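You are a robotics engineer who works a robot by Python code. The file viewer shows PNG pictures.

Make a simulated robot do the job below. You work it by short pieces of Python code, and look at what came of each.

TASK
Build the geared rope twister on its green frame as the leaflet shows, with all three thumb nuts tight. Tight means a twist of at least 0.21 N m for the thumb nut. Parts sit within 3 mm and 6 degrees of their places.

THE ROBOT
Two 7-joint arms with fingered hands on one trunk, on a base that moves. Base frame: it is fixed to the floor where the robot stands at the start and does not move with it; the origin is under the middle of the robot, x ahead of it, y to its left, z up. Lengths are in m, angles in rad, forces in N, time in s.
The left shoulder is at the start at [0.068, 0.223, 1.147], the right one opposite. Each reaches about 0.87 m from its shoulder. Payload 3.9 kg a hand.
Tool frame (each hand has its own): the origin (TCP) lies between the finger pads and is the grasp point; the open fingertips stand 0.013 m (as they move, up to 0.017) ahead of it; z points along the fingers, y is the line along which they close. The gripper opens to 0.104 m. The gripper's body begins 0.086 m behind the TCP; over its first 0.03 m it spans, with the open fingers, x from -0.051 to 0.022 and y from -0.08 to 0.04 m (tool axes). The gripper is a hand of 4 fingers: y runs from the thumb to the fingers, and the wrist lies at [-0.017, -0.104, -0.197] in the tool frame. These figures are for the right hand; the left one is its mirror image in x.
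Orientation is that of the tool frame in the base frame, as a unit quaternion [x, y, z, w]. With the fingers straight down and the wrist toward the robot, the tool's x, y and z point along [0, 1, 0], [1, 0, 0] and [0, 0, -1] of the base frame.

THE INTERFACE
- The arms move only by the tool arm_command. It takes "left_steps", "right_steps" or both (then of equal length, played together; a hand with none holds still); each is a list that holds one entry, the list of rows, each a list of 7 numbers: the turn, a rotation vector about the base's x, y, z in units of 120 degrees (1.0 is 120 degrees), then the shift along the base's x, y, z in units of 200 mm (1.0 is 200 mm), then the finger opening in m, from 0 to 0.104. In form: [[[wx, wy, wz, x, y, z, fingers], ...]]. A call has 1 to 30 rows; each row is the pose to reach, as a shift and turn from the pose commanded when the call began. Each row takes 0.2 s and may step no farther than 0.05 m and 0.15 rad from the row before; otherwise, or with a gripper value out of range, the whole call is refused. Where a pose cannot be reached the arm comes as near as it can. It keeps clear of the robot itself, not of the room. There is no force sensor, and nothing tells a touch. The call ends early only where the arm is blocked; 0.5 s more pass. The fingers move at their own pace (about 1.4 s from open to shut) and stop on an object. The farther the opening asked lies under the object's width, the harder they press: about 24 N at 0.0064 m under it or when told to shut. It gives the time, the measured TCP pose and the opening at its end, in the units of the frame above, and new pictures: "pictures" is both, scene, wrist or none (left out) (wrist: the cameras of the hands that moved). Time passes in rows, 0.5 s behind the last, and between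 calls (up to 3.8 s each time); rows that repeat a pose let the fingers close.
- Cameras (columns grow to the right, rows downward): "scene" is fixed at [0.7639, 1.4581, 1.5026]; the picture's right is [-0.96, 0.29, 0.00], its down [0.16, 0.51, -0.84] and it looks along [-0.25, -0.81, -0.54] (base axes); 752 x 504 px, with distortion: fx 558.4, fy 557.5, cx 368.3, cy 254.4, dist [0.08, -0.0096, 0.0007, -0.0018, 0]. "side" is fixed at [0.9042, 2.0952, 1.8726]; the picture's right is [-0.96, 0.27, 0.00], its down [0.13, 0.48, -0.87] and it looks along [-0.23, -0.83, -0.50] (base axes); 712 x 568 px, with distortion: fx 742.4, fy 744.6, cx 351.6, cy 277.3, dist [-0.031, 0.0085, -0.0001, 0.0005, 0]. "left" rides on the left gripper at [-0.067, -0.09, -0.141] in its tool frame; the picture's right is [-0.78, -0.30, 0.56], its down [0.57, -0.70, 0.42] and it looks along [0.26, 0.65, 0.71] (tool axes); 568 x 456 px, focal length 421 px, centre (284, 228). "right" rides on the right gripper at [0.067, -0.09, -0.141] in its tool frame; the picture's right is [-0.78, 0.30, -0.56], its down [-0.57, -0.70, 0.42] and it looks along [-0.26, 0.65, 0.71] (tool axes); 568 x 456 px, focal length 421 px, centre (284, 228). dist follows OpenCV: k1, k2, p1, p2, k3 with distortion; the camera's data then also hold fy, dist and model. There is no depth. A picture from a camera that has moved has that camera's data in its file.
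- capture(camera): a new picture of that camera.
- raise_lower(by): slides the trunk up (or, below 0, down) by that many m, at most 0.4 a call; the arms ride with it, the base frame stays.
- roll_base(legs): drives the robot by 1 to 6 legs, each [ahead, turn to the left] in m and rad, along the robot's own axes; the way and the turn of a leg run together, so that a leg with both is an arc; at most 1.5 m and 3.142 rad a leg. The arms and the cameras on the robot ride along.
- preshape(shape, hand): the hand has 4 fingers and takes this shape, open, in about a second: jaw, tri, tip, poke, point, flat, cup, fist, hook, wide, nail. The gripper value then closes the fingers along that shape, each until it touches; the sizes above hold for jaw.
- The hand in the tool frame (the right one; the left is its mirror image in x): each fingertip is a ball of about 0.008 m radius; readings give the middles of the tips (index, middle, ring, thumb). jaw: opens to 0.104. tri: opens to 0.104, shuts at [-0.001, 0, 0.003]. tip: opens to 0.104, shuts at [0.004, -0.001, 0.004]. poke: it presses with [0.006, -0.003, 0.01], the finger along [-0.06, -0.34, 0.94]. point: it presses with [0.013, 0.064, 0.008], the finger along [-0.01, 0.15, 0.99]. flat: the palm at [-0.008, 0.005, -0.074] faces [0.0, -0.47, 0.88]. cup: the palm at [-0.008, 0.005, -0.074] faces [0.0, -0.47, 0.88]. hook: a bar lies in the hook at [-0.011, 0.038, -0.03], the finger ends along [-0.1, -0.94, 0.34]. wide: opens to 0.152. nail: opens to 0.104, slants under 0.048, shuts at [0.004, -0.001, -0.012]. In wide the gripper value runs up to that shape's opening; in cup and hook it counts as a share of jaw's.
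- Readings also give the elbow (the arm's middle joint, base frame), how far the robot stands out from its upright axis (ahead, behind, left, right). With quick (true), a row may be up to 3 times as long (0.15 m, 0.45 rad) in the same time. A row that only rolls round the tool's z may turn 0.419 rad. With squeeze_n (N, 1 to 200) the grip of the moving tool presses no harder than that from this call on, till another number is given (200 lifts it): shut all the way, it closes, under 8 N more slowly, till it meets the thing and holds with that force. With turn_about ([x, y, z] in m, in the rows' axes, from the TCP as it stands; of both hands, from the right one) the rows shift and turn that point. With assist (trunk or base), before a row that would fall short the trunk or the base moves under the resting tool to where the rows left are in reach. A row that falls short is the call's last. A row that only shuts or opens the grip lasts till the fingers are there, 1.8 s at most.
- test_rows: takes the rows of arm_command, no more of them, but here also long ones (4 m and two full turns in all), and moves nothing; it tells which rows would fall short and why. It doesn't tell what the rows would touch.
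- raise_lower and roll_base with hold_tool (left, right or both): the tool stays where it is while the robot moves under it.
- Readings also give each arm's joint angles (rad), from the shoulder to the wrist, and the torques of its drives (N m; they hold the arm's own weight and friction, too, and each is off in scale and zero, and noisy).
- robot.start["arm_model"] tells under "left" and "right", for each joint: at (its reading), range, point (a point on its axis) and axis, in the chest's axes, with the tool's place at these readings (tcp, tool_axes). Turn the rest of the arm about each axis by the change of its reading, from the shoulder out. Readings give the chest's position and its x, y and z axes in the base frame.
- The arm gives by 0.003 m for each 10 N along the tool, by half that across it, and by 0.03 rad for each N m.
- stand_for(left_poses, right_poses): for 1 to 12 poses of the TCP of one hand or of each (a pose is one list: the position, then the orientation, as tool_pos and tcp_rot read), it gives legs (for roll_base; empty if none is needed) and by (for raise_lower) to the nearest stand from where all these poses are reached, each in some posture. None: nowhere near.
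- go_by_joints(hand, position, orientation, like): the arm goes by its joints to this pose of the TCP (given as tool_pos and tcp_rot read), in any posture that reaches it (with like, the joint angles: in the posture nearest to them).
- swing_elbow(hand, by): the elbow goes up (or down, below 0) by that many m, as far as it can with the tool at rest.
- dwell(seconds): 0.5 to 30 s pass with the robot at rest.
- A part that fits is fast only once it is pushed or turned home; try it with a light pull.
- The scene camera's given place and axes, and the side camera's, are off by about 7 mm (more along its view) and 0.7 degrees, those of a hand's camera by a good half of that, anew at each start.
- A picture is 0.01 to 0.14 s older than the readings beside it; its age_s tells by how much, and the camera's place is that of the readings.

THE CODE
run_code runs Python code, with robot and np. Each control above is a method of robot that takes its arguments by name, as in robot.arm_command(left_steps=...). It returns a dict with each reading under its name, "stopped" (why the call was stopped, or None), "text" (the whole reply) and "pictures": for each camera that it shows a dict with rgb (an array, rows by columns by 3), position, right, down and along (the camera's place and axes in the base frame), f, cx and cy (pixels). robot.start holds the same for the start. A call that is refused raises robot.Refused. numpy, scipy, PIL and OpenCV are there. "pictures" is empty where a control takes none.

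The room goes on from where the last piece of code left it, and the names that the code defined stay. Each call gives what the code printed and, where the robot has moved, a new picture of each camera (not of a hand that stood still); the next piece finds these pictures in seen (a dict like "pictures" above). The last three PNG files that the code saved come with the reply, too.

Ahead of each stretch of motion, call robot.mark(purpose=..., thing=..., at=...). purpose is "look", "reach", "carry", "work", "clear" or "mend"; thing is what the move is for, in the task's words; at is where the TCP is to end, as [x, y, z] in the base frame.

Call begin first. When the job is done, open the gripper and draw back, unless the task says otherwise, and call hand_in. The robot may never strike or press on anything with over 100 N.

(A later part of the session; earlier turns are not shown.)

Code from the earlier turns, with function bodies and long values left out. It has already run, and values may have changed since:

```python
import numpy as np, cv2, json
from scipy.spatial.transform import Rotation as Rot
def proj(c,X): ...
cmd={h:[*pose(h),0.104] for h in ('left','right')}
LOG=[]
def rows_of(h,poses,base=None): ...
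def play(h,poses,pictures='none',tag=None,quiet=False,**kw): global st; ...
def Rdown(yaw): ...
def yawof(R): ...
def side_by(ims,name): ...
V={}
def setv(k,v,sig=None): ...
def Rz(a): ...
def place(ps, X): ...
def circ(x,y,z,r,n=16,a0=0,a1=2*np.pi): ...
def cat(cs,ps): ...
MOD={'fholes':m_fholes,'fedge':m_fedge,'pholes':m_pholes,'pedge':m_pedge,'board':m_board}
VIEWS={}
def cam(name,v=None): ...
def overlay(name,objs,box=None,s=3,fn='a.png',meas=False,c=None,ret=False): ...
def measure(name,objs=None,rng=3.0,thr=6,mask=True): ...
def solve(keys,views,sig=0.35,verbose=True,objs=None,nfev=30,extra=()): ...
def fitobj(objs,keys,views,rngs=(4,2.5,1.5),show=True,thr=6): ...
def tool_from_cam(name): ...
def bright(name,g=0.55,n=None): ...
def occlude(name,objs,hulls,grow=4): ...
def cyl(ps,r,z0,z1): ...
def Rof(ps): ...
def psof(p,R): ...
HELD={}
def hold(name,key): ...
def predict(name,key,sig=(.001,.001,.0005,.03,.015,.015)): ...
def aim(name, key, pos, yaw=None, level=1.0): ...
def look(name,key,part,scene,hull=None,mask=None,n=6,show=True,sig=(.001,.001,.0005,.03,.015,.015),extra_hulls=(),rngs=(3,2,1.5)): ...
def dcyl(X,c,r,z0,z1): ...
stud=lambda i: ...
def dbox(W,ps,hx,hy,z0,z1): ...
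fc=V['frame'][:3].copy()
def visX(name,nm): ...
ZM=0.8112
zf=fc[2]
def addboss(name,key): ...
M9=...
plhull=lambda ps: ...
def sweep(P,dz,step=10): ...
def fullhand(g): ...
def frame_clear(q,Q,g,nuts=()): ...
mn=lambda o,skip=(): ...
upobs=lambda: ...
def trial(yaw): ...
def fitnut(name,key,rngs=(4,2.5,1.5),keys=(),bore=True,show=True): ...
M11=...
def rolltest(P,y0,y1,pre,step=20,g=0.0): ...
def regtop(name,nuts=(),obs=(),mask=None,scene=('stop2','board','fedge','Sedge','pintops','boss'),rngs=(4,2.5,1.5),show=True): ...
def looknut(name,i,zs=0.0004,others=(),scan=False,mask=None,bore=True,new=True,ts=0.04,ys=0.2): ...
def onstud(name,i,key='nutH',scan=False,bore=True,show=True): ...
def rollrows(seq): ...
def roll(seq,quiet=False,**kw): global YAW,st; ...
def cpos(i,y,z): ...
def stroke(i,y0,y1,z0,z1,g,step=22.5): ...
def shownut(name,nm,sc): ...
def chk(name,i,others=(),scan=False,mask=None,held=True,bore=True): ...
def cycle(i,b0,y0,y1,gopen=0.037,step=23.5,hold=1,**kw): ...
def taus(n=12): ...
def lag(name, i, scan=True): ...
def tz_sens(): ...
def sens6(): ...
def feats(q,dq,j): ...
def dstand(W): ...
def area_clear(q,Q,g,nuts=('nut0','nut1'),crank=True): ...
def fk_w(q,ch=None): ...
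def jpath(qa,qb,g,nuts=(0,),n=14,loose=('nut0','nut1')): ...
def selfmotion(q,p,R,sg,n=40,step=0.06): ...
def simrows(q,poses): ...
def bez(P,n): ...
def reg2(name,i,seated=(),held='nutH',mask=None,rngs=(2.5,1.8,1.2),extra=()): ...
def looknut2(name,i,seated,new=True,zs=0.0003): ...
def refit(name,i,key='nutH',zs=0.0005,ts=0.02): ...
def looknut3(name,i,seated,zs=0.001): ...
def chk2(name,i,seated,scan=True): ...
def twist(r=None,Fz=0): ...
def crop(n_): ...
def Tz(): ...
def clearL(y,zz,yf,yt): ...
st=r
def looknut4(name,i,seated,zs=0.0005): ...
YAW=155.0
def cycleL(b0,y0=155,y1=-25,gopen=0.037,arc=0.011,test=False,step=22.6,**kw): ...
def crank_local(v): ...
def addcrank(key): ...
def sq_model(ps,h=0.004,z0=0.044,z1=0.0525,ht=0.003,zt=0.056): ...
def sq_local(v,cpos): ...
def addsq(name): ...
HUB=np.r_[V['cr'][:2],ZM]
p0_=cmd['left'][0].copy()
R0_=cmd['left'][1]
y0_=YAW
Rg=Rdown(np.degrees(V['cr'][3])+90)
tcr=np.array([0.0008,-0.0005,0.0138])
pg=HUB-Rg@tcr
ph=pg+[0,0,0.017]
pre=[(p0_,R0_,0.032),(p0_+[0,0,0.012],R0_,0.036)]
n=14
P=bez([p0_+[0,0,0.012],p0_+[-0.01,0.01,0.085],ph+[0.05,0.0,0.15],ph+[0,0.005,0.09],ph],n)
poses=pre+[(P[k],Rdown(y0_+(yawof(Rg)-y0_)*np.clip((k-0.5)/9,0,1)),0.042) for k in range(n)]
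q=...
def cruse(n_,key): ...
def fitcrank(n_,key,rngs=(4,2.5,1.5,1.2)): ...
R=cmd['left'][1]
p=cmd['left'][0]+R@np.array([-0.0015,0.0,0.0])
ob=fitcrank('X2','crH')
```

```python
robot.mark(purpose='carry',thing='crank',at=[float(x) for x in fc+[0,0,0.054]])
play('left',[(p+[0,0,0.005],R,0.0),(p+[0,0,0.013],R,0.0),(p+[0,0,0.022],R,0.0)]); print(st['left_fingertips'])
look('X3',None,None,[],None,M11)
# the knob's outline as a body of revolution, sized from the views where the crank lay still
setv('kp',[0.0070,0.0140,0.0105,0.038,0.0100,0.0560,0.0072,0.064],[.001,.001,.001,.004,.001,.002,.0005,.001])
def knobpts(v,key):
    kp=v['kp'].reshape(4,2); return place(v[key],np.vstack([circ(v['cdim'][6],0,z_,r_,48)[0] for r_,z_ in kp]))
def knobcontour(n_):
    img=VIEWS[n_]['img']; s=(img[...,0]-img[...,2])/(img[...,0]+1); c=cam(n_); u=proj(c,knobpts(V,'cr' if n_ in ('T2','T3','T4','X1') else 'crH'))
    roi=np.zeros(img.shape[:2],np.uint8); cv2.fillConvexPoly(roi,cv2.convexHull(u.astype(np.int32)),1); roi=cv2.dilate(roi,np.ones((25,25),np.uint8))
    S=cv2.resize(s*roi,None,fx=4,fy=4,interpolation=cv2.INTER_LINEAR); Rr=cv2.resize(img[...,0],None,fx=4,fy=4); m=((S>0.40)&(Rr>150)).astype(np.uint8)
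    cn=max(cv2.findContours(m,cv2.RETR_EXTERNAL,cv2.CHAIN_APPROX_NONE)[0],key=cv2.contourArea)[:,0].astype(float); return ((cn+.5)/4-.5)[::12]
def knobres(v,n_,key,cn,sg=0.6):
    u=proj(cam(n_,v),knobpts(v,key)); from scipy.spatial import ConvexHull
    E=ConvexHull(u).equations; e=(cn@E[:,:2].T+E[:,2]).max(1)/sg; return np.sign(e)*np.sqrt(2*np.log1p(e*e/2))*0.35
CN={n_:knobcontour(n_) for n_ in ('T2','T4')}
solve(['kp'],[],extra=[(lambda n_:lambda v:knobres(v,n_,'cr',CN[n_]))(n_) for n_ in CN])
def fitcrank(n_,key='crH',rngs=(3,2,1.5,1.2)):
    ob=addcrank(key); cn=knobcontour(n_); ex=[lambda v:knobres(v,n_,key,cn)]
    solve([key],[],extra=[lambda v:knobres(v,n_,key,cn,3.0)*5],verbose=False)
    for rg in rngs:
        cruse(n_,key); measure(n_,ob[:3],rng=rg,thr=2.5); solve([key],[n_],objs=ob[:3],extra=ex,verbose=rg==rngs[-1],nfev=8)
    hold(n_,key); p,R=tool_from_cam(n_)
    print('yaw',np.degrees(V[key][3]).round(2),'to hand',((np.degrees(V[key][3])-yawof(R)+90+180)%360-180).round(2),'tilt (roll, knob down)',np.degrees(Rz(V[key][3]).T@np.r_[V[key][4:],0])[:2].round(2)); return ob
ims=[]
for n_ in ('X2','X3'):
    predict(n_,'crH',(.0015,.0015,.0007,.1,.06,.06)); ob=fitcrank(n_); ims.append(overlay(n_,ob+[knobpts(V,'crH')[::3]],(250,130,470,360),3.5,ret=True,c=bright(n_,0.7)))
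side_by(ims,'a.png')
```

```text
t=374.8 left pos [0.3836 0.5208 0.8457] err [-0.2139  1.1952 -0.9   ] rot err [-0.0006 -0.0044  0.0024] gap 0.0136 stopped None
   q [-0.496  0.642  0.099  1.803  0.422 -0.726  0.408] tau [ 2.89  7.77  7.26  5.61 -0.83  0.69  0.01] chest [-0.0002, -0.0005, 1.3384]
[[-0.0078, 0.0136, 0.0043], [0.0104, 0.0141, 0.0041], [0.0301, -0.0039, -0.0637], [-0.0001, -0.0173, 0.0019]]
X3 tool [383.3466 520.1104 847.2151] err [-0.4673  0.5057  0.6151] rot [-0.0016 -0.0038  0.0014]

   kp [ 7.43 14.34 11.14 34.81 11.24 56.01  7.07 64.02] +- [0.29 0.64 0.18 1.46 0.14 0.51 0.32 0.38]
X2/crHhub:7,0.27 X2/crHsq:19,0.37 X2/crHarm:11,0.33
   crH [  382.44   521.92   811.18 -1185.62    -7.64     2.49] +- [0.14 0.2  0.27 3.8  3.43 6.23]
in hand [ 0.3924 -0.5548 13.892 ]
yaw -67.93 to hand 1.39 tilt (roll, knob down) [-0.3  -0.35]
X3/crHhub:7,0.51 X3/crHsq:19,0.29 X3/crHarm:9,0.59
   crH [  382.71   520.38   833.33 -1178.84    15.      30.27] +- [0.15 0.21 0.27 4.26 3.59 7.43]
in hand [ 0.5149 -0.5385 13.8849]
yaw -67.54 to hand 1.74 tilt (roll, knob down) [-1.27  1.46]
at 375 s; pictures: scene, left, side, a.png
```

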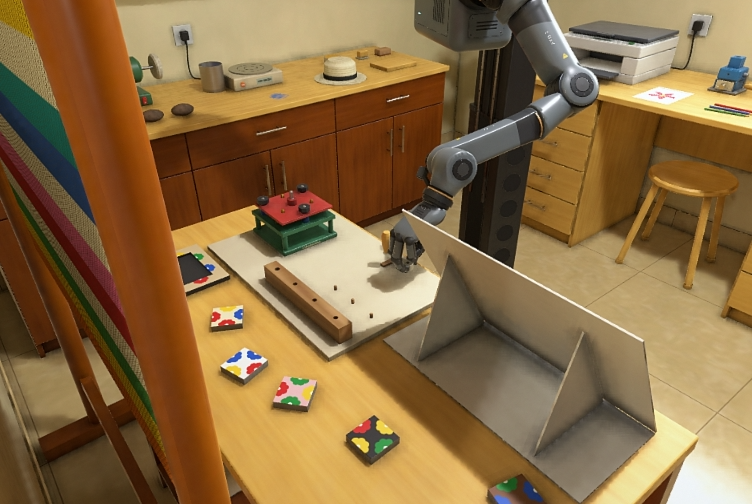

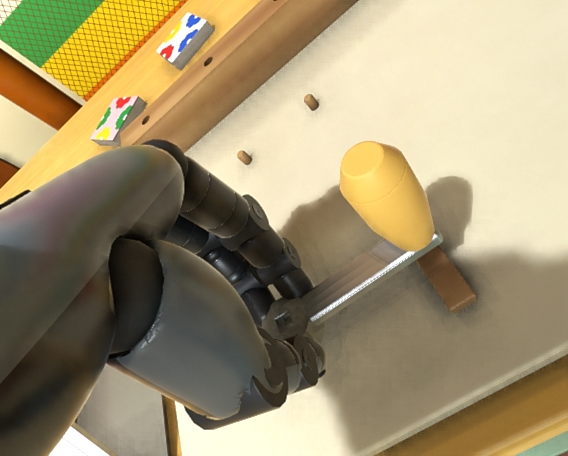

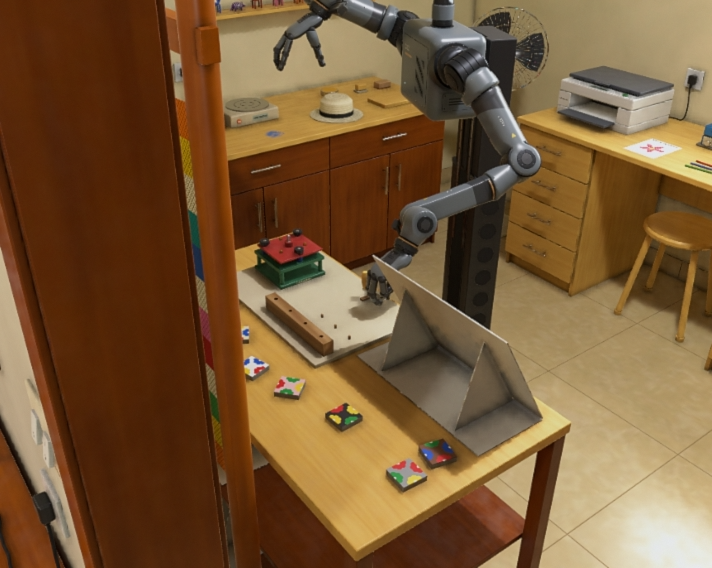

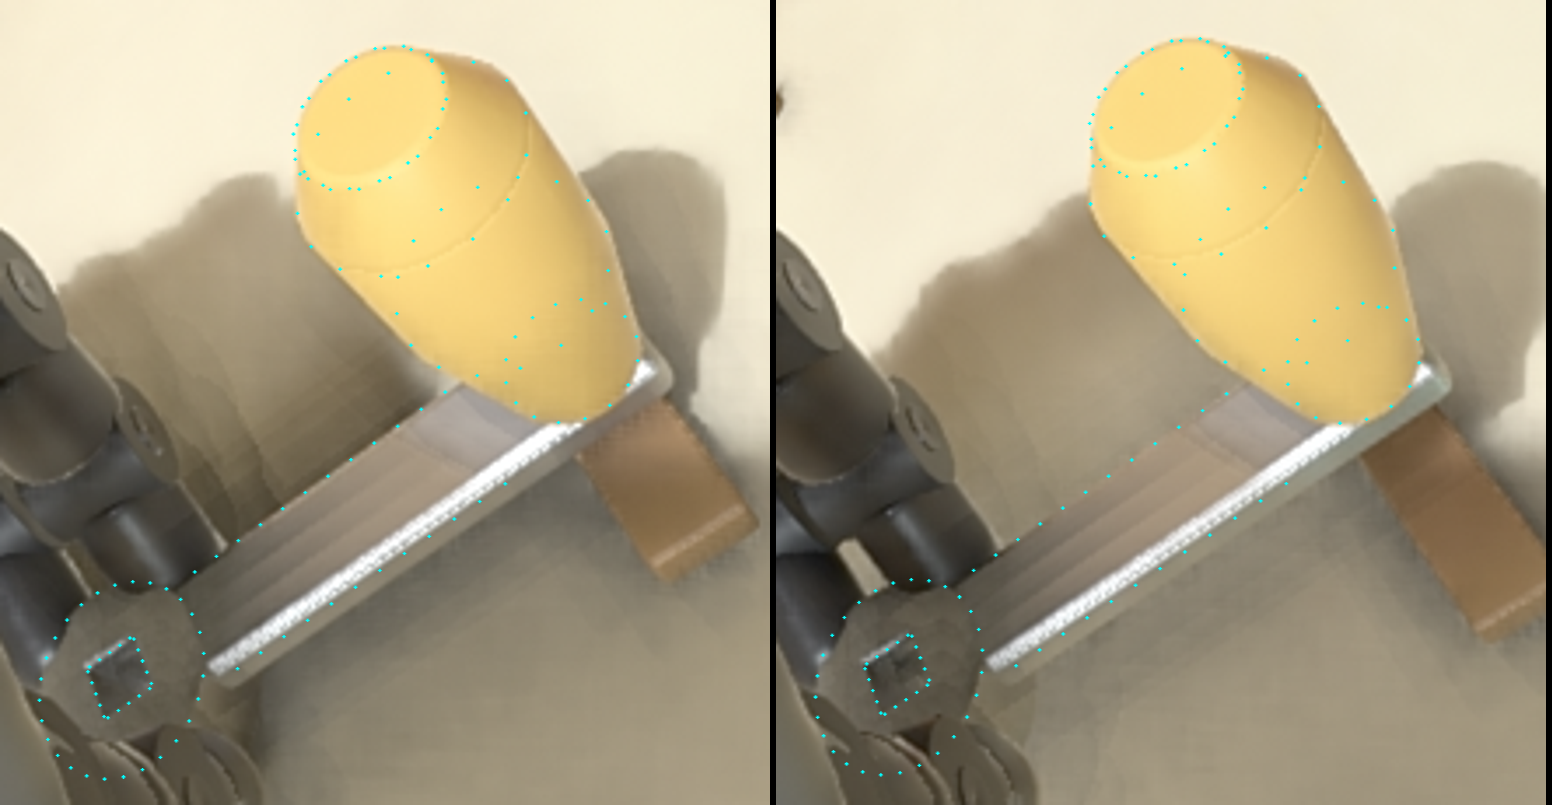

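```python
t_,Q=HELD['crH']; SQ=V['sq'][:3].copy(); ycr=np.degrees(V['sq'][3])-180
# hand pose that holds the crank level at its place
Rcr=Rz(np.radians(ycr)); Rh=Rcr@Q.T; print(yawof(Rh),Rh[:,2]); ph=SQ+[0.0005,0.0003,0.0578+0.005]-Rh@t_
p0_=cmd['left'][0]; R0_=cmd['left'][1]; n=16; P=bez([p0_,p0_+[0.01,-0.01,0.13],ph+[-0.05,0.07,0.075],ph],n)
rv=Rot.from_matrix(Rh@R0_.T).as_rotvec()
def ease(u): u=np.clip(u,0,1); return 0.7*u+0.3*u*u*(3-2*u)
poses=[(P[k],Rot.from_rotvec(rv*ease((k+0.2)/14.0)).as_matrix()@R0_,0.0) for k in range(n)]
q=np.array(st['left_joint angles'])
def crank_clear(p,R):
    ps=psof(p+R@t_,R@Q); W=place(ps,np.vstack([circ(0,0,0,0.012,12)[0],[(x,y,0.005) for x in np.linspace(0.012,0.075,8) for y in (-0.007,0.007)]]))
    o={'plate':dbox(W,V['frame'],0.075,0.075,0.81,zf+0.0245).min(),'shaft':dcyl(W,fc,0.005,zf,zf+0.058).min()}
    for i in range(3): o[f'n{i}']=dcyl(W,stud(i),0.014,zf,zf+0.0405).min()
    return mn({k:round(float(v*1000),1) for k,v in o.items()})
for (p,R,g),(q,e) in zip(poses,simrows(q,poses)): print(p.round(3),round(yawof(R)),mn(frame_clear(p,R,0.02,(0,1,2))),crank_clear(p,R),mn(area_clear(p,R,0.02,(),False)),q.round(2))
tr=robot.test_rows(left_steps=rows_of('left',poses))['text']; print(tr)
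if 'every row is in reach' in tr:
    play('left',poses)
    look('X4',None,None,[],None,M11); predict('X4','crH',(.0015,.0015,.0005,.1,.06,.06)); ob=fitcrank('X4')
    side_by([overlay('X4',ob+[knobpts(V,'crH')[::3]],(200,100,568,456),3,ret=True,c=bright('X4',0.7))],'a.png')
```

```text
-71.06880350684204 [-0.0177 -0.0335 -0.9993]
[0.386 0.518 0.862] 20 (200.3, 'plate') (152.6, 'plate') (82.1, 'stand') [-0.51  0.67  0.11  1.84  0.45 -0.76  0.4 ]
[0.389 0.513 0.88 ] 15 (198.0, 'frame') (147.0, 'plate') (91.5, 'stand') [-0.53  0.75  0.12  1.89  0.56 -0.75  0.33]
[0.396 0.505 0.899] 9 (186.9, 'frame') (138.0, 'plate') (105.5, 'stand') [-0.55  0.84  0.13  1.93  0.68 -0.75  0.26]
[0.406 0.493 0.919] 2 (173.6, 'frame') (125.9, 'plate') (124.1, 'stand') [-0.55  0.92  0.14  1.97  0.81 -0.75  0.17]
[0.418 0.478 0.937] -5 (157.3, 'plate') (113.6, 'plate') (137.8, 'peg0') [-0.54  1.    0.14  2.    0.94 -0.76  0.07]
[0.432 0.459 0.952] -12 (138.3, 'plate') (102.3, 'plate') (148.8, 'peg0') [-0.5   1.08  0.13  2.01  1.07 -0.77 -0.03]
[0.449 0.438 0.965] -19 (118.1, 's2') (93.1, 'plate') (161.5, 'peg0') [-0.42  1.14  0.09  2.01  1.19 -0.8  -0.15]
[0.466 0.416 0.975] -27 (98.6, 's2') (86.6, 'plate') (175.0, 'peg0') [-0.32  1.18  0.04  1.99  1.3  -0.83 -0.26]
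[0.484 0.393 0.981] -34 (82.8, 's2') (82.8, 'plate') (190.6, 'peg0') [-0.2   1.19 -0.04  1.95  1.39 -0.88 -0.38]
[0.502 0.37  0.984] -42 (72.0, 's2') (78.0, 'n2') (200.3, 'stand') [-0.06  1.18 -0.12  1.9   1.45 -0.94 -0.49]
[0.519 0.347 0.985] -49 (61.4, 's2') (62.6, 'n2') (211.6, 'peg0') [ 0.08  1.14 -0.21  1.84  1.5  -1.01 -0.6 ]
[0.535 0.326 0.982] -55 (56.3, 's2') (54.6, 'n2') (221.4, 'peg0') [ 0.2   1.09 -0.28  1.77  1.53 -1.07 -0.7 ]
[0.549 0.307 0.976] -62 (41.9, 'shaft') (45.3, 'shaft') (230.8, 'peg0') [ 0.3   1.03 -0.35  1.68  1.55 -1.13 -0.8 ]
[0.562 0.29  0.968] -67 (27.4, 'shaft') (26.3, 'shaft') (237.8, 'peg0') [ 0.39  0.97 -0.4   1.6   1.56 -1.18 -0.9 ]
[0.571 0.277 0.959] -71 (18.1, 'shaft') (14.1, 'shaft') (242.9, 'peg0') [ 0.45  0.92 -0.44  1.52  1.57 -1.21 -0.97]
[0.578 0.267 0.949] -71 (13.2, 'shaft') (8.2, 'shaft') (246.7, 'peg0') [ 0.48  0.88 -0.47  1.48  1.55 -1.2  -0.98]
every row is in reach
left fingertips at the last pose, as now bent (base frame): [[0.575, 0.252, 0.946], [0.593, 0.258, 0.946], [0.606, 0.284, 1.013], [0.573, 0.284, 0.947]]
t=378.5 left pos [0.5778 0.2671 0.9504] err [-0.6997  0.1768  1.1189] rot err [-0.0014 -0.0033 -0.0066] gap 0.0136 stopped None
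   q [ 0.468  0.878 -0.452  1.494  1.538 -1.211 -0.976] tau [14.13  7.83  8.95  4.71 -0.07  0.47  0.09] chest [0.0002, -0.0005, 1.3382]
X4 tool [578.8921 267.2098 950.9925] err [0.3924 0.2866 1.7113] rot [ 0.0008 -0.0037 -0.0036]
X4/crHhub:6,0.77 X4/crHsq:8,0.46 X4/crHarm:5,0.14
   crH [  576.41   263.4    937.38 -2909.94   115.81    48.34] +- [ 0.32  0.22  0.4   7.15 11.56  5.2 ]
in hand [-3.2443  2.4489 13.7651]
yaw -166.73 to hand -5.45 tilt (roll, knob down) [-7.09 -1.17]
at 378 s; pictures: scene, left, side, a.png
```

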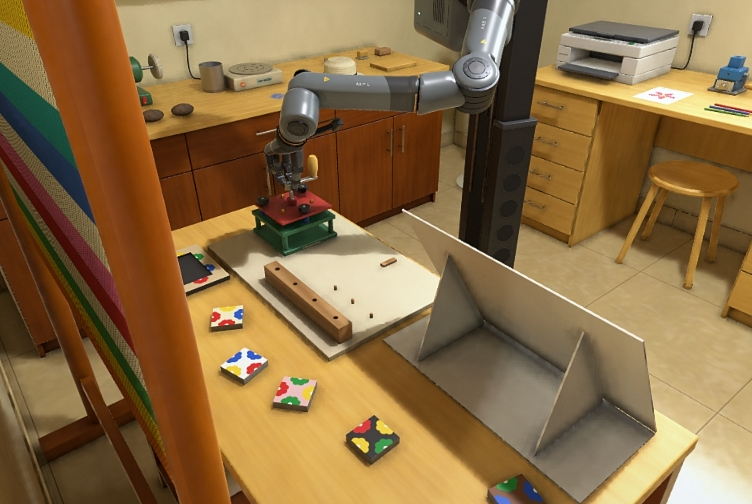

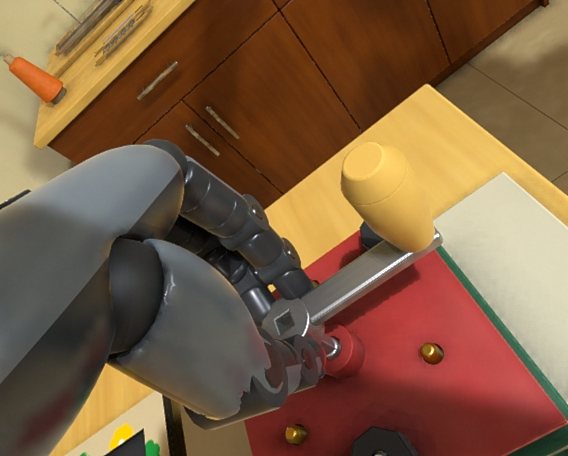

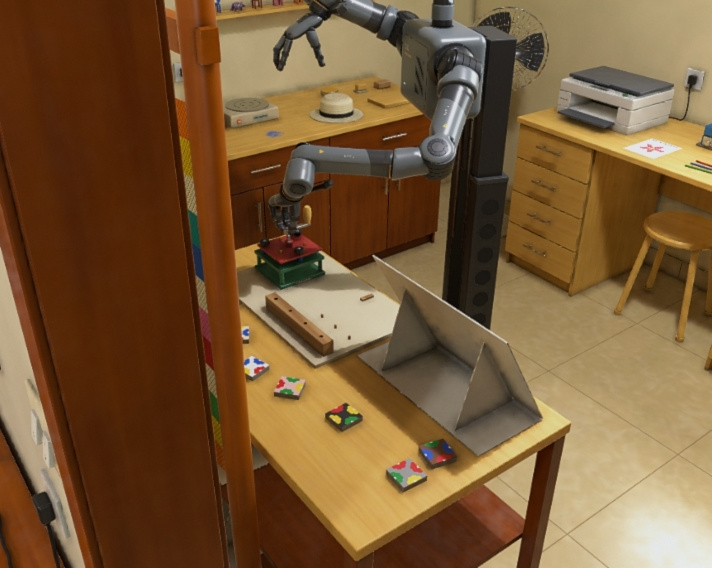

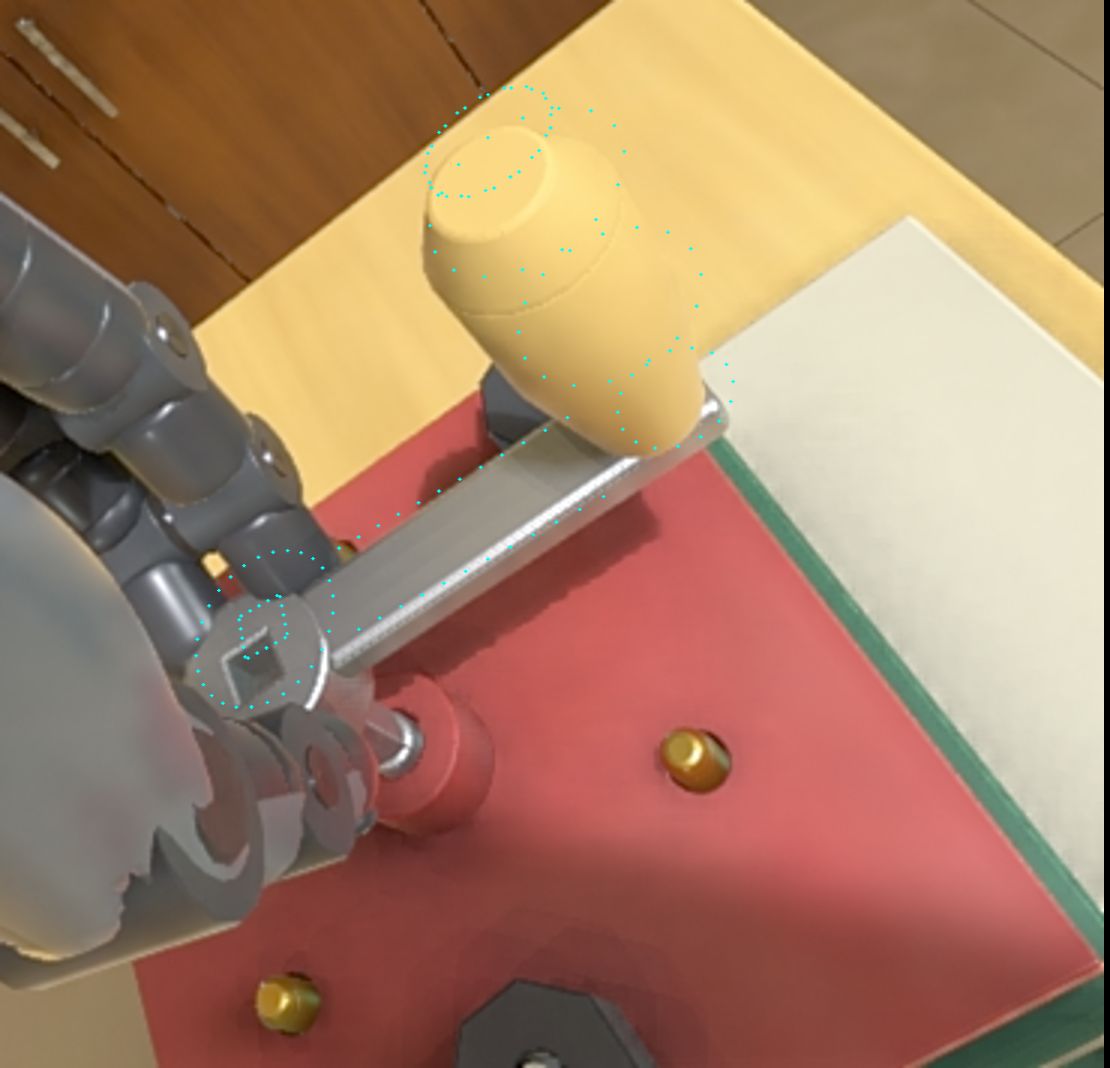

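```python
hold('X3','crH') if False else None
HELD['crH']=(t_.copy(),Q.copy()); H3=(t_.copy(),Q.copy())
def addknob(n_,key='crH'):
    cpos=np.array(cam(n_)['position']); ps0=V[key]; L=V['cdim'][6]; kp=V['kp'].reshape(4,2); c=Rof(ps0).T@(cpos-ps0[:3])
    # points of the outline, picked once for this view
    X=[];T=[]
    zs=np.r_[np.linspace(0.016,0.033,6),np.linspace(0.037,0.054,6),0.058,0.060,0.062]
    for z_ in zs:
        r_=np.interp(z_,kp[:,1],kp[:,0]); sl=(np.interp(z_+1e-4,kp[:,1],kp[:,0])-r_)/1e-4; d=c-[L,0,z_]; D=np.hypot(d[0],d[1]); k=(r_+sl*d[2])/D
        if abs(k)<0.98:
            for sg in (1,-1):
                a=np.arctan2(d[1],d[0])+sg*np.arccos(k); X.append((L+r_*np.cos(a),r_*np.sin(a),z_)); T.append(np.array([sl*np.cos(a),sl*np.sin(a),1]))
    az=np.arctan2(c[1],c[0]-L); cs=[(np.array(X),np.array(T)),circ(L,0,kp[0,1],kp[0,0],8,az-0.9,az+0.9),circ(L,0,kp[3,1],kp[3,0],10,az+np.pi-1.2,az+np.pi+1.2)]
    nm='K_'+n_; MOD[nm]=lambda v:cat(cs,v[key]); return nm
def fitcrank(n_,key='crH',rngs=(2.5,2,1.5,1.2),show=True):
    ob=addcrank(key)[:3]
    for rg in rngs:
        cruse(n_,key); o2=ob+[addknob(n_,key)]; measure(n_,o2,rng=rg,thr=2); solve([key],[n_],objs=o2,verbose=show and rg==rngs[-1],nfev=8)
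    hold(n_,key); p,R=tool_from_cam(n_)
    print('yaw',np.degrees(V[key][3]).round(2),'to hand',((np.degrees(V[key][3])-yawof(R)+90+180)%360-180).round(2),'tilt (roll, knob down)',np.degrees(Rz(V[key][3]).T@np.r_[V[key][4:],0])[:2].round(2),'base-square',((V[key][:3]-SQ)*1000).round(2)); return o2
def crhulls(key='crH'): return [place(V[key],[(x,y,z) for x in (0,0.074) for y in (-0.008,0.008) for z in (0.004,0.0145)]),knobpts(V,key)[::4],cyl(V[key],0.013,0,0.0145)]
def regcr(n_):
    predict(n_,'crH'); w=VIEWS[n_]; ex=crhulls(); sc=regtop(n_,['nutN','nutF','nutL'],obs=ex,rngs=(6,3,1.5),show=False); predict(n_,'crH'); ex=crhulls()
    sc=reg2(n_,None,['nutN','nutF','nutL'],held=None,extra=ex); b=addboss(n_,'plS'); occlude(n_,[b],[cyl(np.r_[fc,0],0.005,0.039,0.058)]+ex,2)
    q_=addsq(n_); u0=w['use'][q_].copy(); occlude(n_,[q_],ex,2); w['use'][q_]&=u0; sc+=[b,q_]; fitobj(sc,['d_'+n_],[n_],(1.5,1.2),True,thr=3); return sc
def showcr(n_,ob,sc):
    vx=lambda o: visX(n_,o) if o in VIEWS[n_]['use'] else o
    side_by([overlay(n_,[vx(o) for o in ob+sc],(220,120,568,456),3.3,ret=True,c=bright(n_,0.7))],'a.png')
predict('X3','crH',(.0015,.0015,.0005,.1,.06,.06)); fitcrank('X3')
sc=regcr('X4'); predict('X4','crH',(.0015,.0015,.0005,.1,.06,.06)); ob=fitcrank('X4'); showcr('X4',ob,sc)
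```

```text
X3/crHhub:7,0.42 X3/crHsq:19,0.28 X3/crHarm:10,0.98 X3/K_X3:46,0.31
   crH [  382.52   520.25   833.51 -1183.07    12.92    40.24] +- [0.12 0.12 0.19 2.61 1.97 5.12]
in hand [ 0.4647 -0.7639 13.6974]
yaw -67.78 to hand 1.5 tilt (roll, knob down) [-1.85  1.56] base-square [-195.55  253.42  -39.06]
tool err [-0.0191 -0.321   1.4064]
X4/fedge:17,1.56 X4/Sedge:19,0.70 X4/pintops:18,0.77 X4/UnutN_X4:6,1.18 X4/UnutL_X4:19,0.40
   d_X4 [ 0.49 -0.27  0.31 -1.39 -0.29 -3.02] +- [0.32 0.33 0.23 1.49 1.41 1.34]
tool err [ 0.0398 -0.3365  1.4624]
X4/fedge:1,1.02 X4/Sedge:21,0.32 X4/pintops:21,0.93 X4/BplS_X4:30,0.30 X4/UnutN_X4:6,0.57 X4/UnutL_X4:19,0.48 X4/Q_X4:2,1.04
   d_X4 [ 0.27 -0.36  0.01 -1.69 -1.85 -2.77] +- [0.33 0.31 0.22 1.42 1.43 1.24]
X4/crHhub:6,0.40 X4/crHsq:20,0.38 X4/crHarm:12,0.66 X4/K_X4:43,0.62
   crH [  578.25   266.98   937.17 -2791.72   -11.56    -8.79] +- [0.13 0.14 0.2  2.86 5.63 2.29]
in hand [ 0.3823 -0.7085 13.7876]
yaw -159.95 to hand 1.54 tilt (roll, knob down) [0.8  0.25] base-square [ 0.18  0.14 64.59]
at 378 s; pictures: a.png
```

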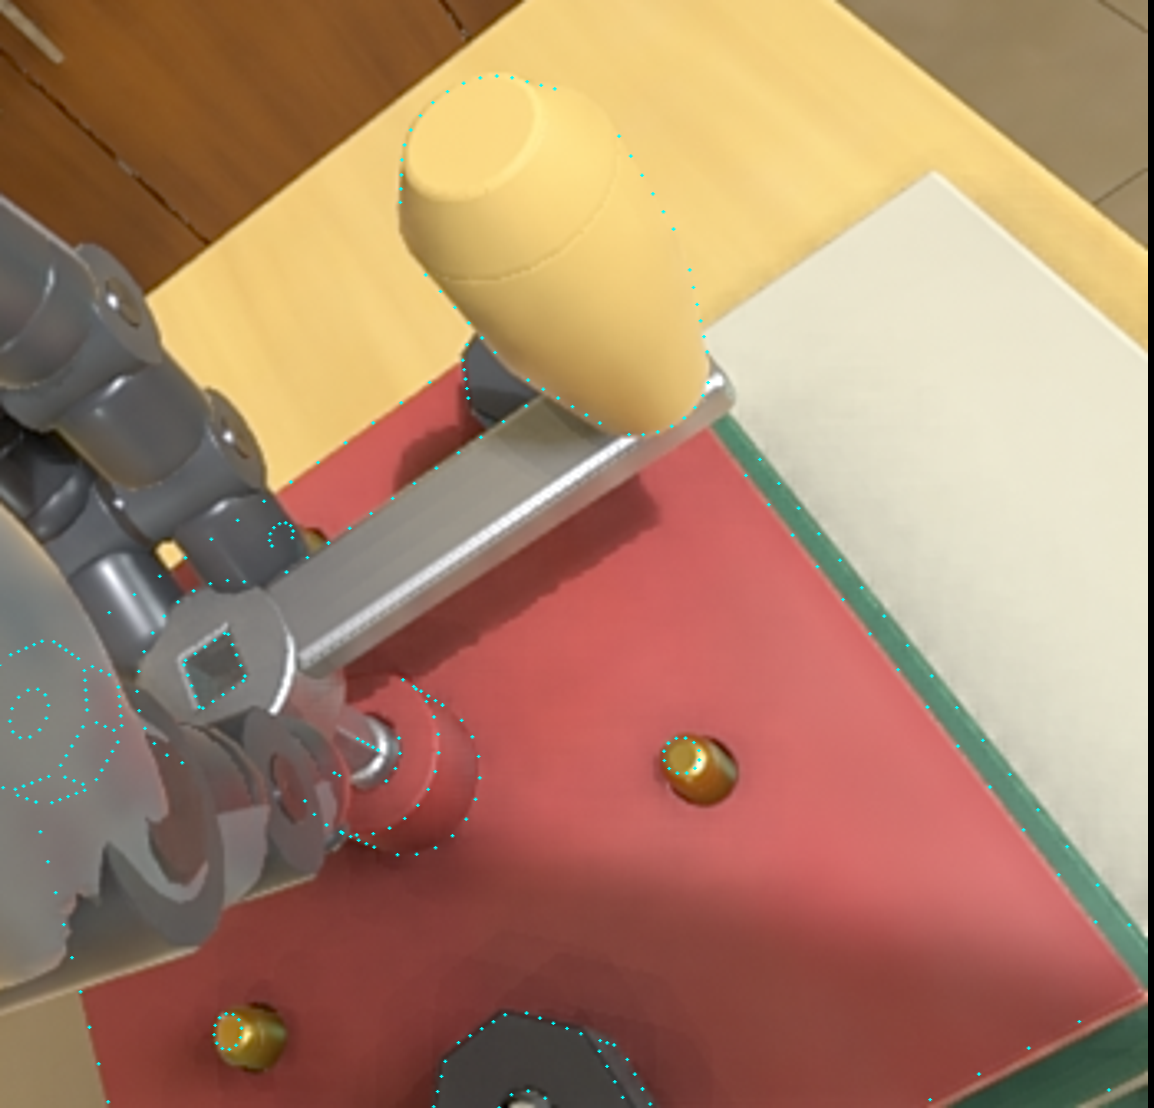

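```python
p,R=aim('X4','crH',SQ+[0,0,0.0590],np.radians(ycr),0.4); print(p-cmd['left'][0],yawof(R),R[:,2])
play('left',[((p+cmd['left'][0])/2,R,0.0),(p,R,0.0)])
def lookcr(n_,zs=0.0005):
    look(n_,None,None,[],None,M11); sc=regcr(n_); predict(n_,'crH',(.0015,.0015,zs,.1,.06,.06)); ob=fitcrank(n_); showcr(n_,ob,sc); print(st['left_fingertips'],twist())
lookcr('X5')
```

```text
[-0.0001 -0.0002 -0.0056] -70.4637712369734 [-0.0209 -0.0291 -0.9994]
t=379.1 left pos [0.5774 0.2677 0.9439] err [-0.9693  0.9812  0.2107] rot err [-0.0033  0.002   0.0011] gap 0.0136 stopped None
   q [ 0.466  0.871 -0.459  1.485  1.527 -1.203 -0.965] tau [14.08  7.41  8.88  4.59 -0.06  0.45  0.03] chest [0.0001, -0.0004, 1.3382]
X5 tool [579.9513 265.6387 946.4702] err [ 1.582  -1.0801  2.7809] rot [-0.003   0.      0.0003]
tool err [ 0.4861 -0.2628  0.6699]
X5/fedge:16,0.31 X5/Sedge:11,0.20 X5/pintops:20,0.52 X5/UnutN_X5:5,0.87 X5/UnutL_X5:21,0.72
   d_X5 [ 1.62  1.2   0.4   1.57 -1.8  -0.36] +- [0.3  0.32 0.2  1.43 1.35 1.24]
tool err [ 0.5481 -0.0195  0.8267]
X5/fedge:16,0.32 X5/Sedge:11,0.32 X5/pintops:20,0.54 X5/BplS_X5:16,0.99 X5/UnutN_X5:5,0.64 X5/UnutL_X5:21,0.61 X5/Q_X5:1,1.00
   d_X5 [ 1.75  1.29  0.49  1.32 -1.72 -0.75] +- [0.29 0.32 0.2  1.44 1.35 1.19]
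X5/crHhub:7,0.57 X5/crHsq:19,0.39 X5/crHarm:11,0.43 X5/K_X5:38,0.68
   crH [  578.6    266.99   930.72 -2775.12   -12.89    -5.29] +- [0.15 0.14 0.22 2.8  5.7  2.16]
in hand [ 0.2534 -0.6732 13.6396]
yaw -159.0 to hand 1.48 tilt (roll, knob down) [0.8  0.02] base-square [ 0.54  0.15 58.14]
[[-0.008, 0.0146, 0.004], [0.0109, 0.0126, 0.0047], [0.0301, -0.004, -0.0644], [-0.0001, -0.0173, 0.0019]] ('res', array([-0.14,  0.01,  0.03]), 'Fx,Fy,Tz', array([0.08, 0.61, 0.05]))
at 379 s; pictures: scene, left, side, a.png
```

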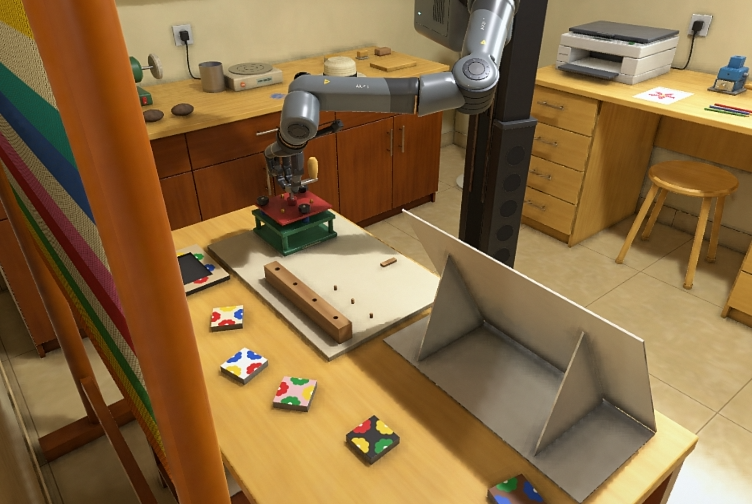

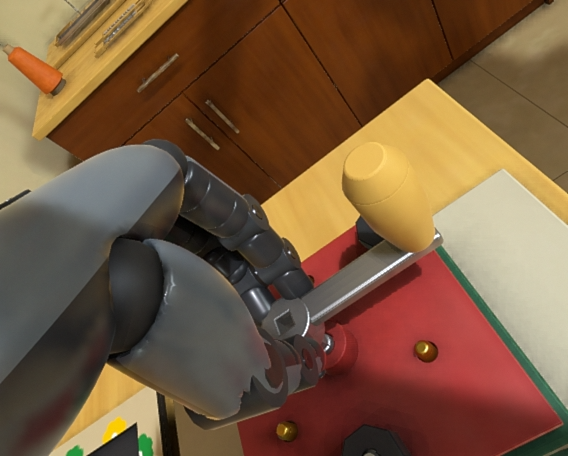

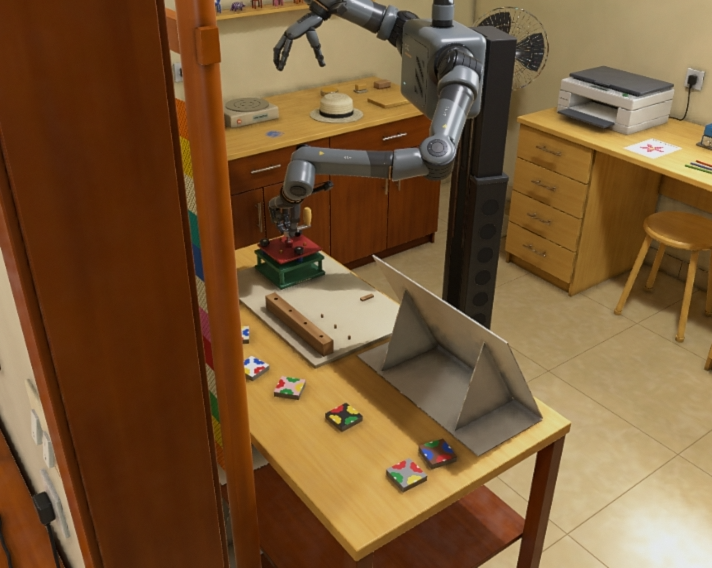

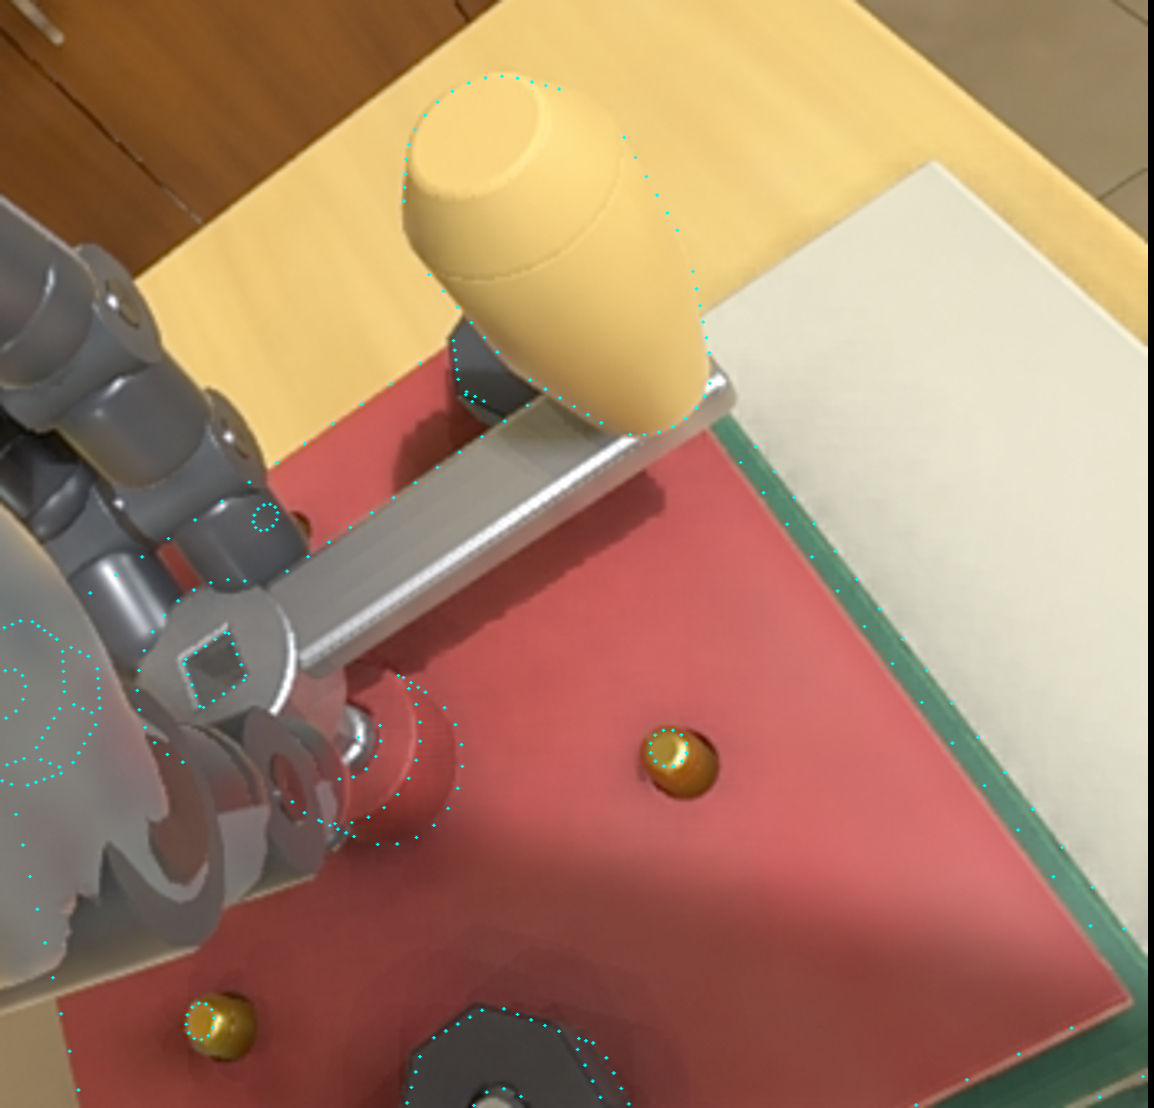

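```python
p=cmd['left'][0].copy(); R=cmd['left'][1]
play('left',[(p+[0,0,-0.002],R,0.0),(p+[0,0,-0.004],R,0.0),(p+[0,0,-0.006],R,0.0),(p+[0,0,-0.008],R,0.0)])
lookcr('X6',0.001)
```

```text
t=380.3 left pos [0.5788 0.2665 0.9351] err [ 0.4307 -0.2188 -0.5893] rot err [-0.0013  0.0023  0.0011] gap 0.0136 stopped None
   q [ 0.466  0.857 -0.466  1.463  1.522 -1.194 -0.983] tau [14.95  6.88  8.65  4.34 -0.06  0.48  0.  ] chest [0.0, -0.0004, 1.3382]
X6 tool [579.4612 266.2855 936.0709] err [ 1.0919 -0.4333  0.3816] rot [-0.003   0.0011 -0.0004]
tool err [ 0.9402  0.289  -0.5132]
X6/fedge:16,0.14 X6/Sedge:9,0.34 X6/pintops:21,0.35 X6/UnutN_X6:13,0.58 X6/UnutL_X6:19,0.68
   d_X6 [ 0.54  0.57  0.35  1.72 -0.25 -0.47] +- [0.27 0.3  0.19 1.4  1.29 1.18]
tool err [ 0.9983  0.1442 -0.5265]
X6/fedge:16,0.16 X6/Sedge:9,0.26 X6/pintops:21,0.38 X6/BplS_X6:7,1.40 X6/UnutN_X6:13,0.56 X6/UnutL_X6:19,0.67
   d_X6 [ 0.61  0.6   0.38  1.62 -0.18 -0.64] +- [0.27 0.3  0.19 1.4  1.28 1.18]
X6/crHhub:6,0.45 X6/crHsq:18,0.19 X6/crHarm:12,0.51 X6/K_X6:40,0.53
   crH [  579.35   266.96   921.05 -2775.4    -11.46    -3.08] +- [0.14 0.15 0.23 2.79 5.69 2.14]
in hand [ 0.4723 -0.397  14.0453]
yaw -159.02 to hand 1.44 tilt (roll, knob down) [ 0.68 -0.07] base-square [ 1.29  0.13 48.47]
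[[-0.008, 0.0146, 0.004], [0.0109, 0.0126, 0.0047], [0.0301, -0.004, -0.0644], [-0.0001, -0.0173, 0.0019]] ('res', array([-0.15,  0.05, -0.  ]), 'Fx,Fy,Tz', array([0.32, 0.57, 0.02]))
at 380 s; pictures: scene, left, side, a.png
```

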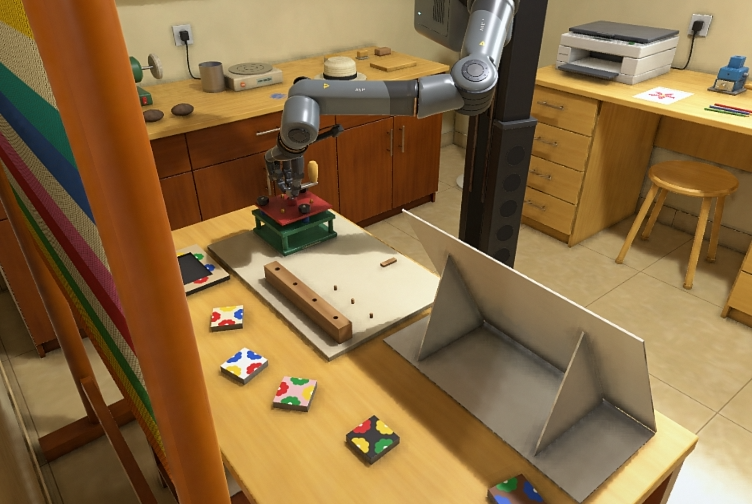

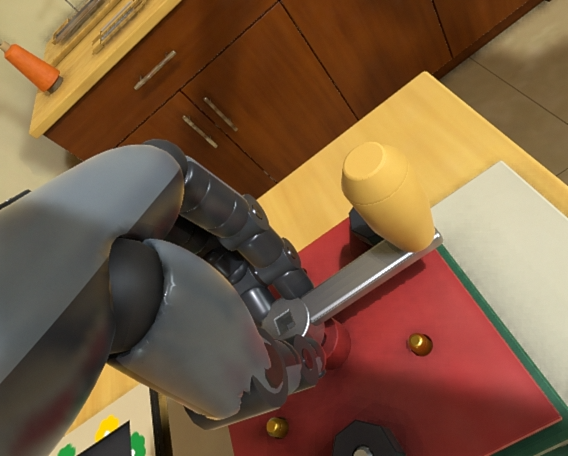

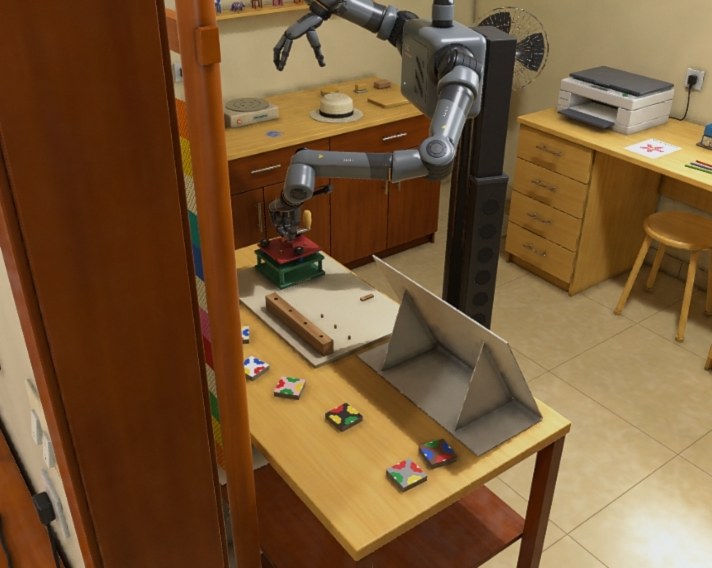

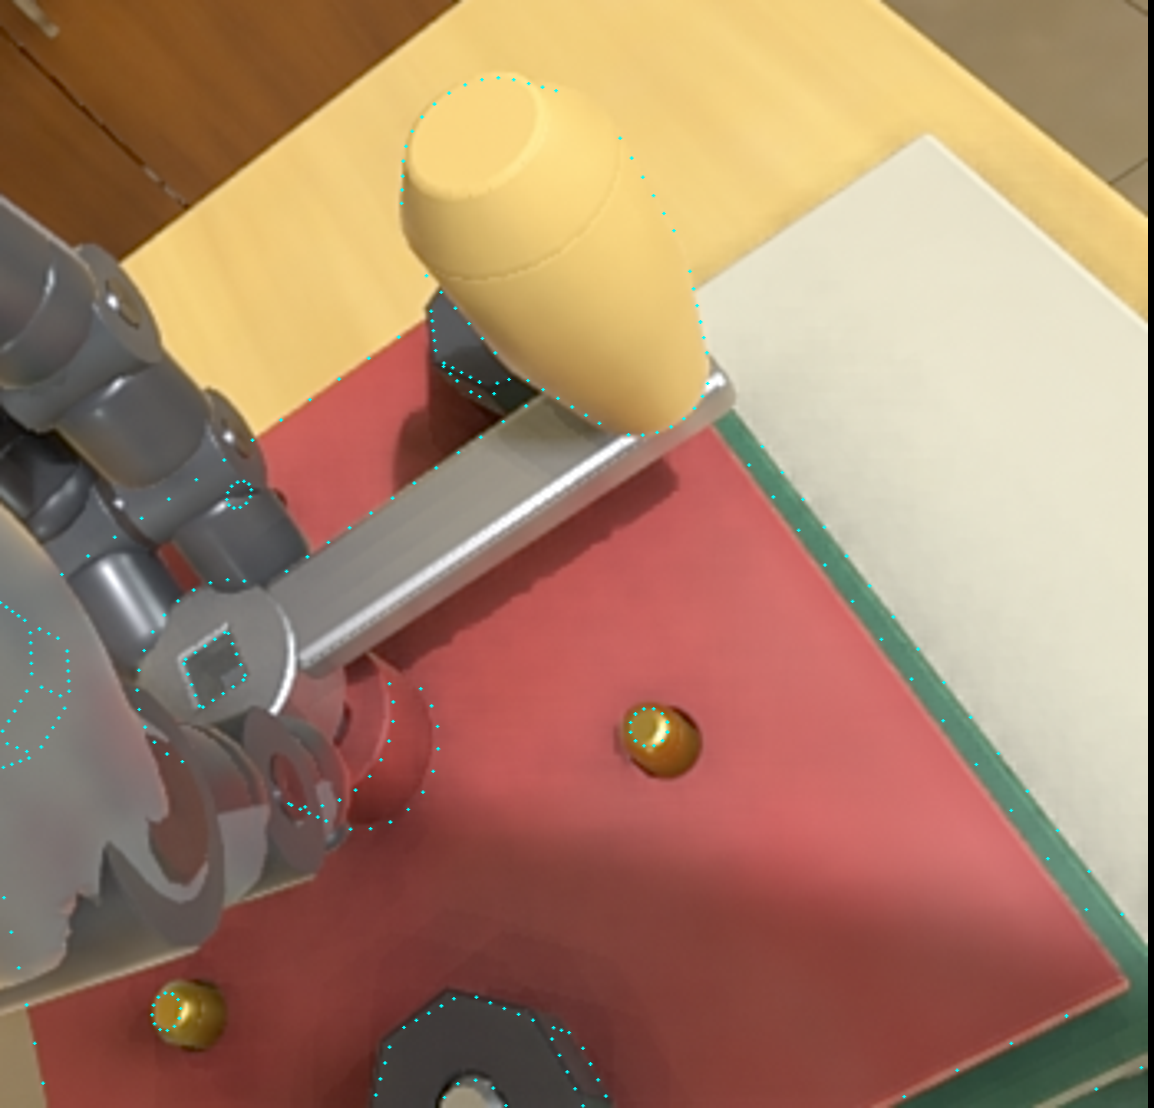

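```python
tau0=np.mean([r['left_joint torques'] for h,tag,c,r in LOG[-3:]],0)
def force():
    S=sens6(); d=np.array(st['left_joint torques'])-tau0; w=1/np.array([.6,.6,.4,.4,.15,.17,.05]); 
    A=np.vstack([S*w[:,None],np.c_[np.zeros((3,3)),np.eye(3)/0.1]]); return np.linalg.lstsq(A,np.r_[d*w,0,0,0],rcond=None)[0].round(2)
p=cmd['left'][0].copy()
play('left',[(p+[0,0,-0.002],R,0.0),(p+[0,0,-0.0045],R,0.0),(p+[0,0,-0.007],R,0.0)]); print(force())
lookcr('X7',0.001)
```

```text
t=381.4 left pos [0.579  0.268  0.9285] err [ 0.6307  1.2812 -0.1893] rot err [-0.0052  0.0017  0.0031] gap 0.0136 stopped None
   q [ 0.464  0.846 -0.471  1.445  1.518 -1.187 -0.995] tau [14.89  7.03  8.65  4.14 -0.1   0.51 -0.05] chest [-0.0002, -0.0004, 1.3382]
[ 0.76 -0.13 -0.83  0.   -0.01 -0.05]
X7 tool [580.1332 266.3639 929.5462] err [ 1.7639 -0.3549  0.8568] rot [-0.003   0.0003  0.0006]
tool err [ 1.0507 -0.0226  0.2215]
X7/fedge:15,0.15 X7/Sedge:6,0.19 X7/pintops:21,0.39 X7/UnutN_X7:15,0.62 X7/UnutL_X7:20,0.69
   d_X7 [ 0.87  0.24 -0.03  0.41 -0.81 -0.55] +- [0.27 0.29 0.19 1.43 1.32 1.17]
tool err [ 0.9997 -0.0677  0.2082]
X7/fedge:15,0.14 X7/Sedge:6,0.11 X7/pintops:21,0.36 X7/BplS_X7:4,1.19 X7/UnutN_X7:15,0.71 X7/UnutL_X7:20,0.64
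   d_X7 [ 0.91  0.27  0.02  0.41 -0.78 -0.52] +- [0.27 0.29 0.19 1.43 1.31 1.17]
X7/crHhub:7,0.98 X7/crHsq:16,0.30 X7/crHarm:12,0.47 X7/K_X7:39,0.51
   crH [  579.39   266.83   915.   -2775.03   -10.27    -3.59] +- [0.13 0.15 0.24 2.65 5.41 2.17]
in hand [ 0.4999 -0.4713 13.8205]
yaw -159.0 to hand 1.46 tilt (roll, knob down) [ 0.62 -0.02] base-square [ 1.32 -0.01 42.42]
[[-0.008, 0.0146, 0.004], [0.0109, 0.0126, 0.0047], [0.0301, -0.004, -0.0644], [-0.0001, -0.0173, 0.0019]] ('res', array([-0.2 ,  0.09, -0.05]), 'Fx,Fy,Tz', array([ 0.63,  0.68, -0.02]))
at 381 s; pictures: scene, left, side, a.png
```

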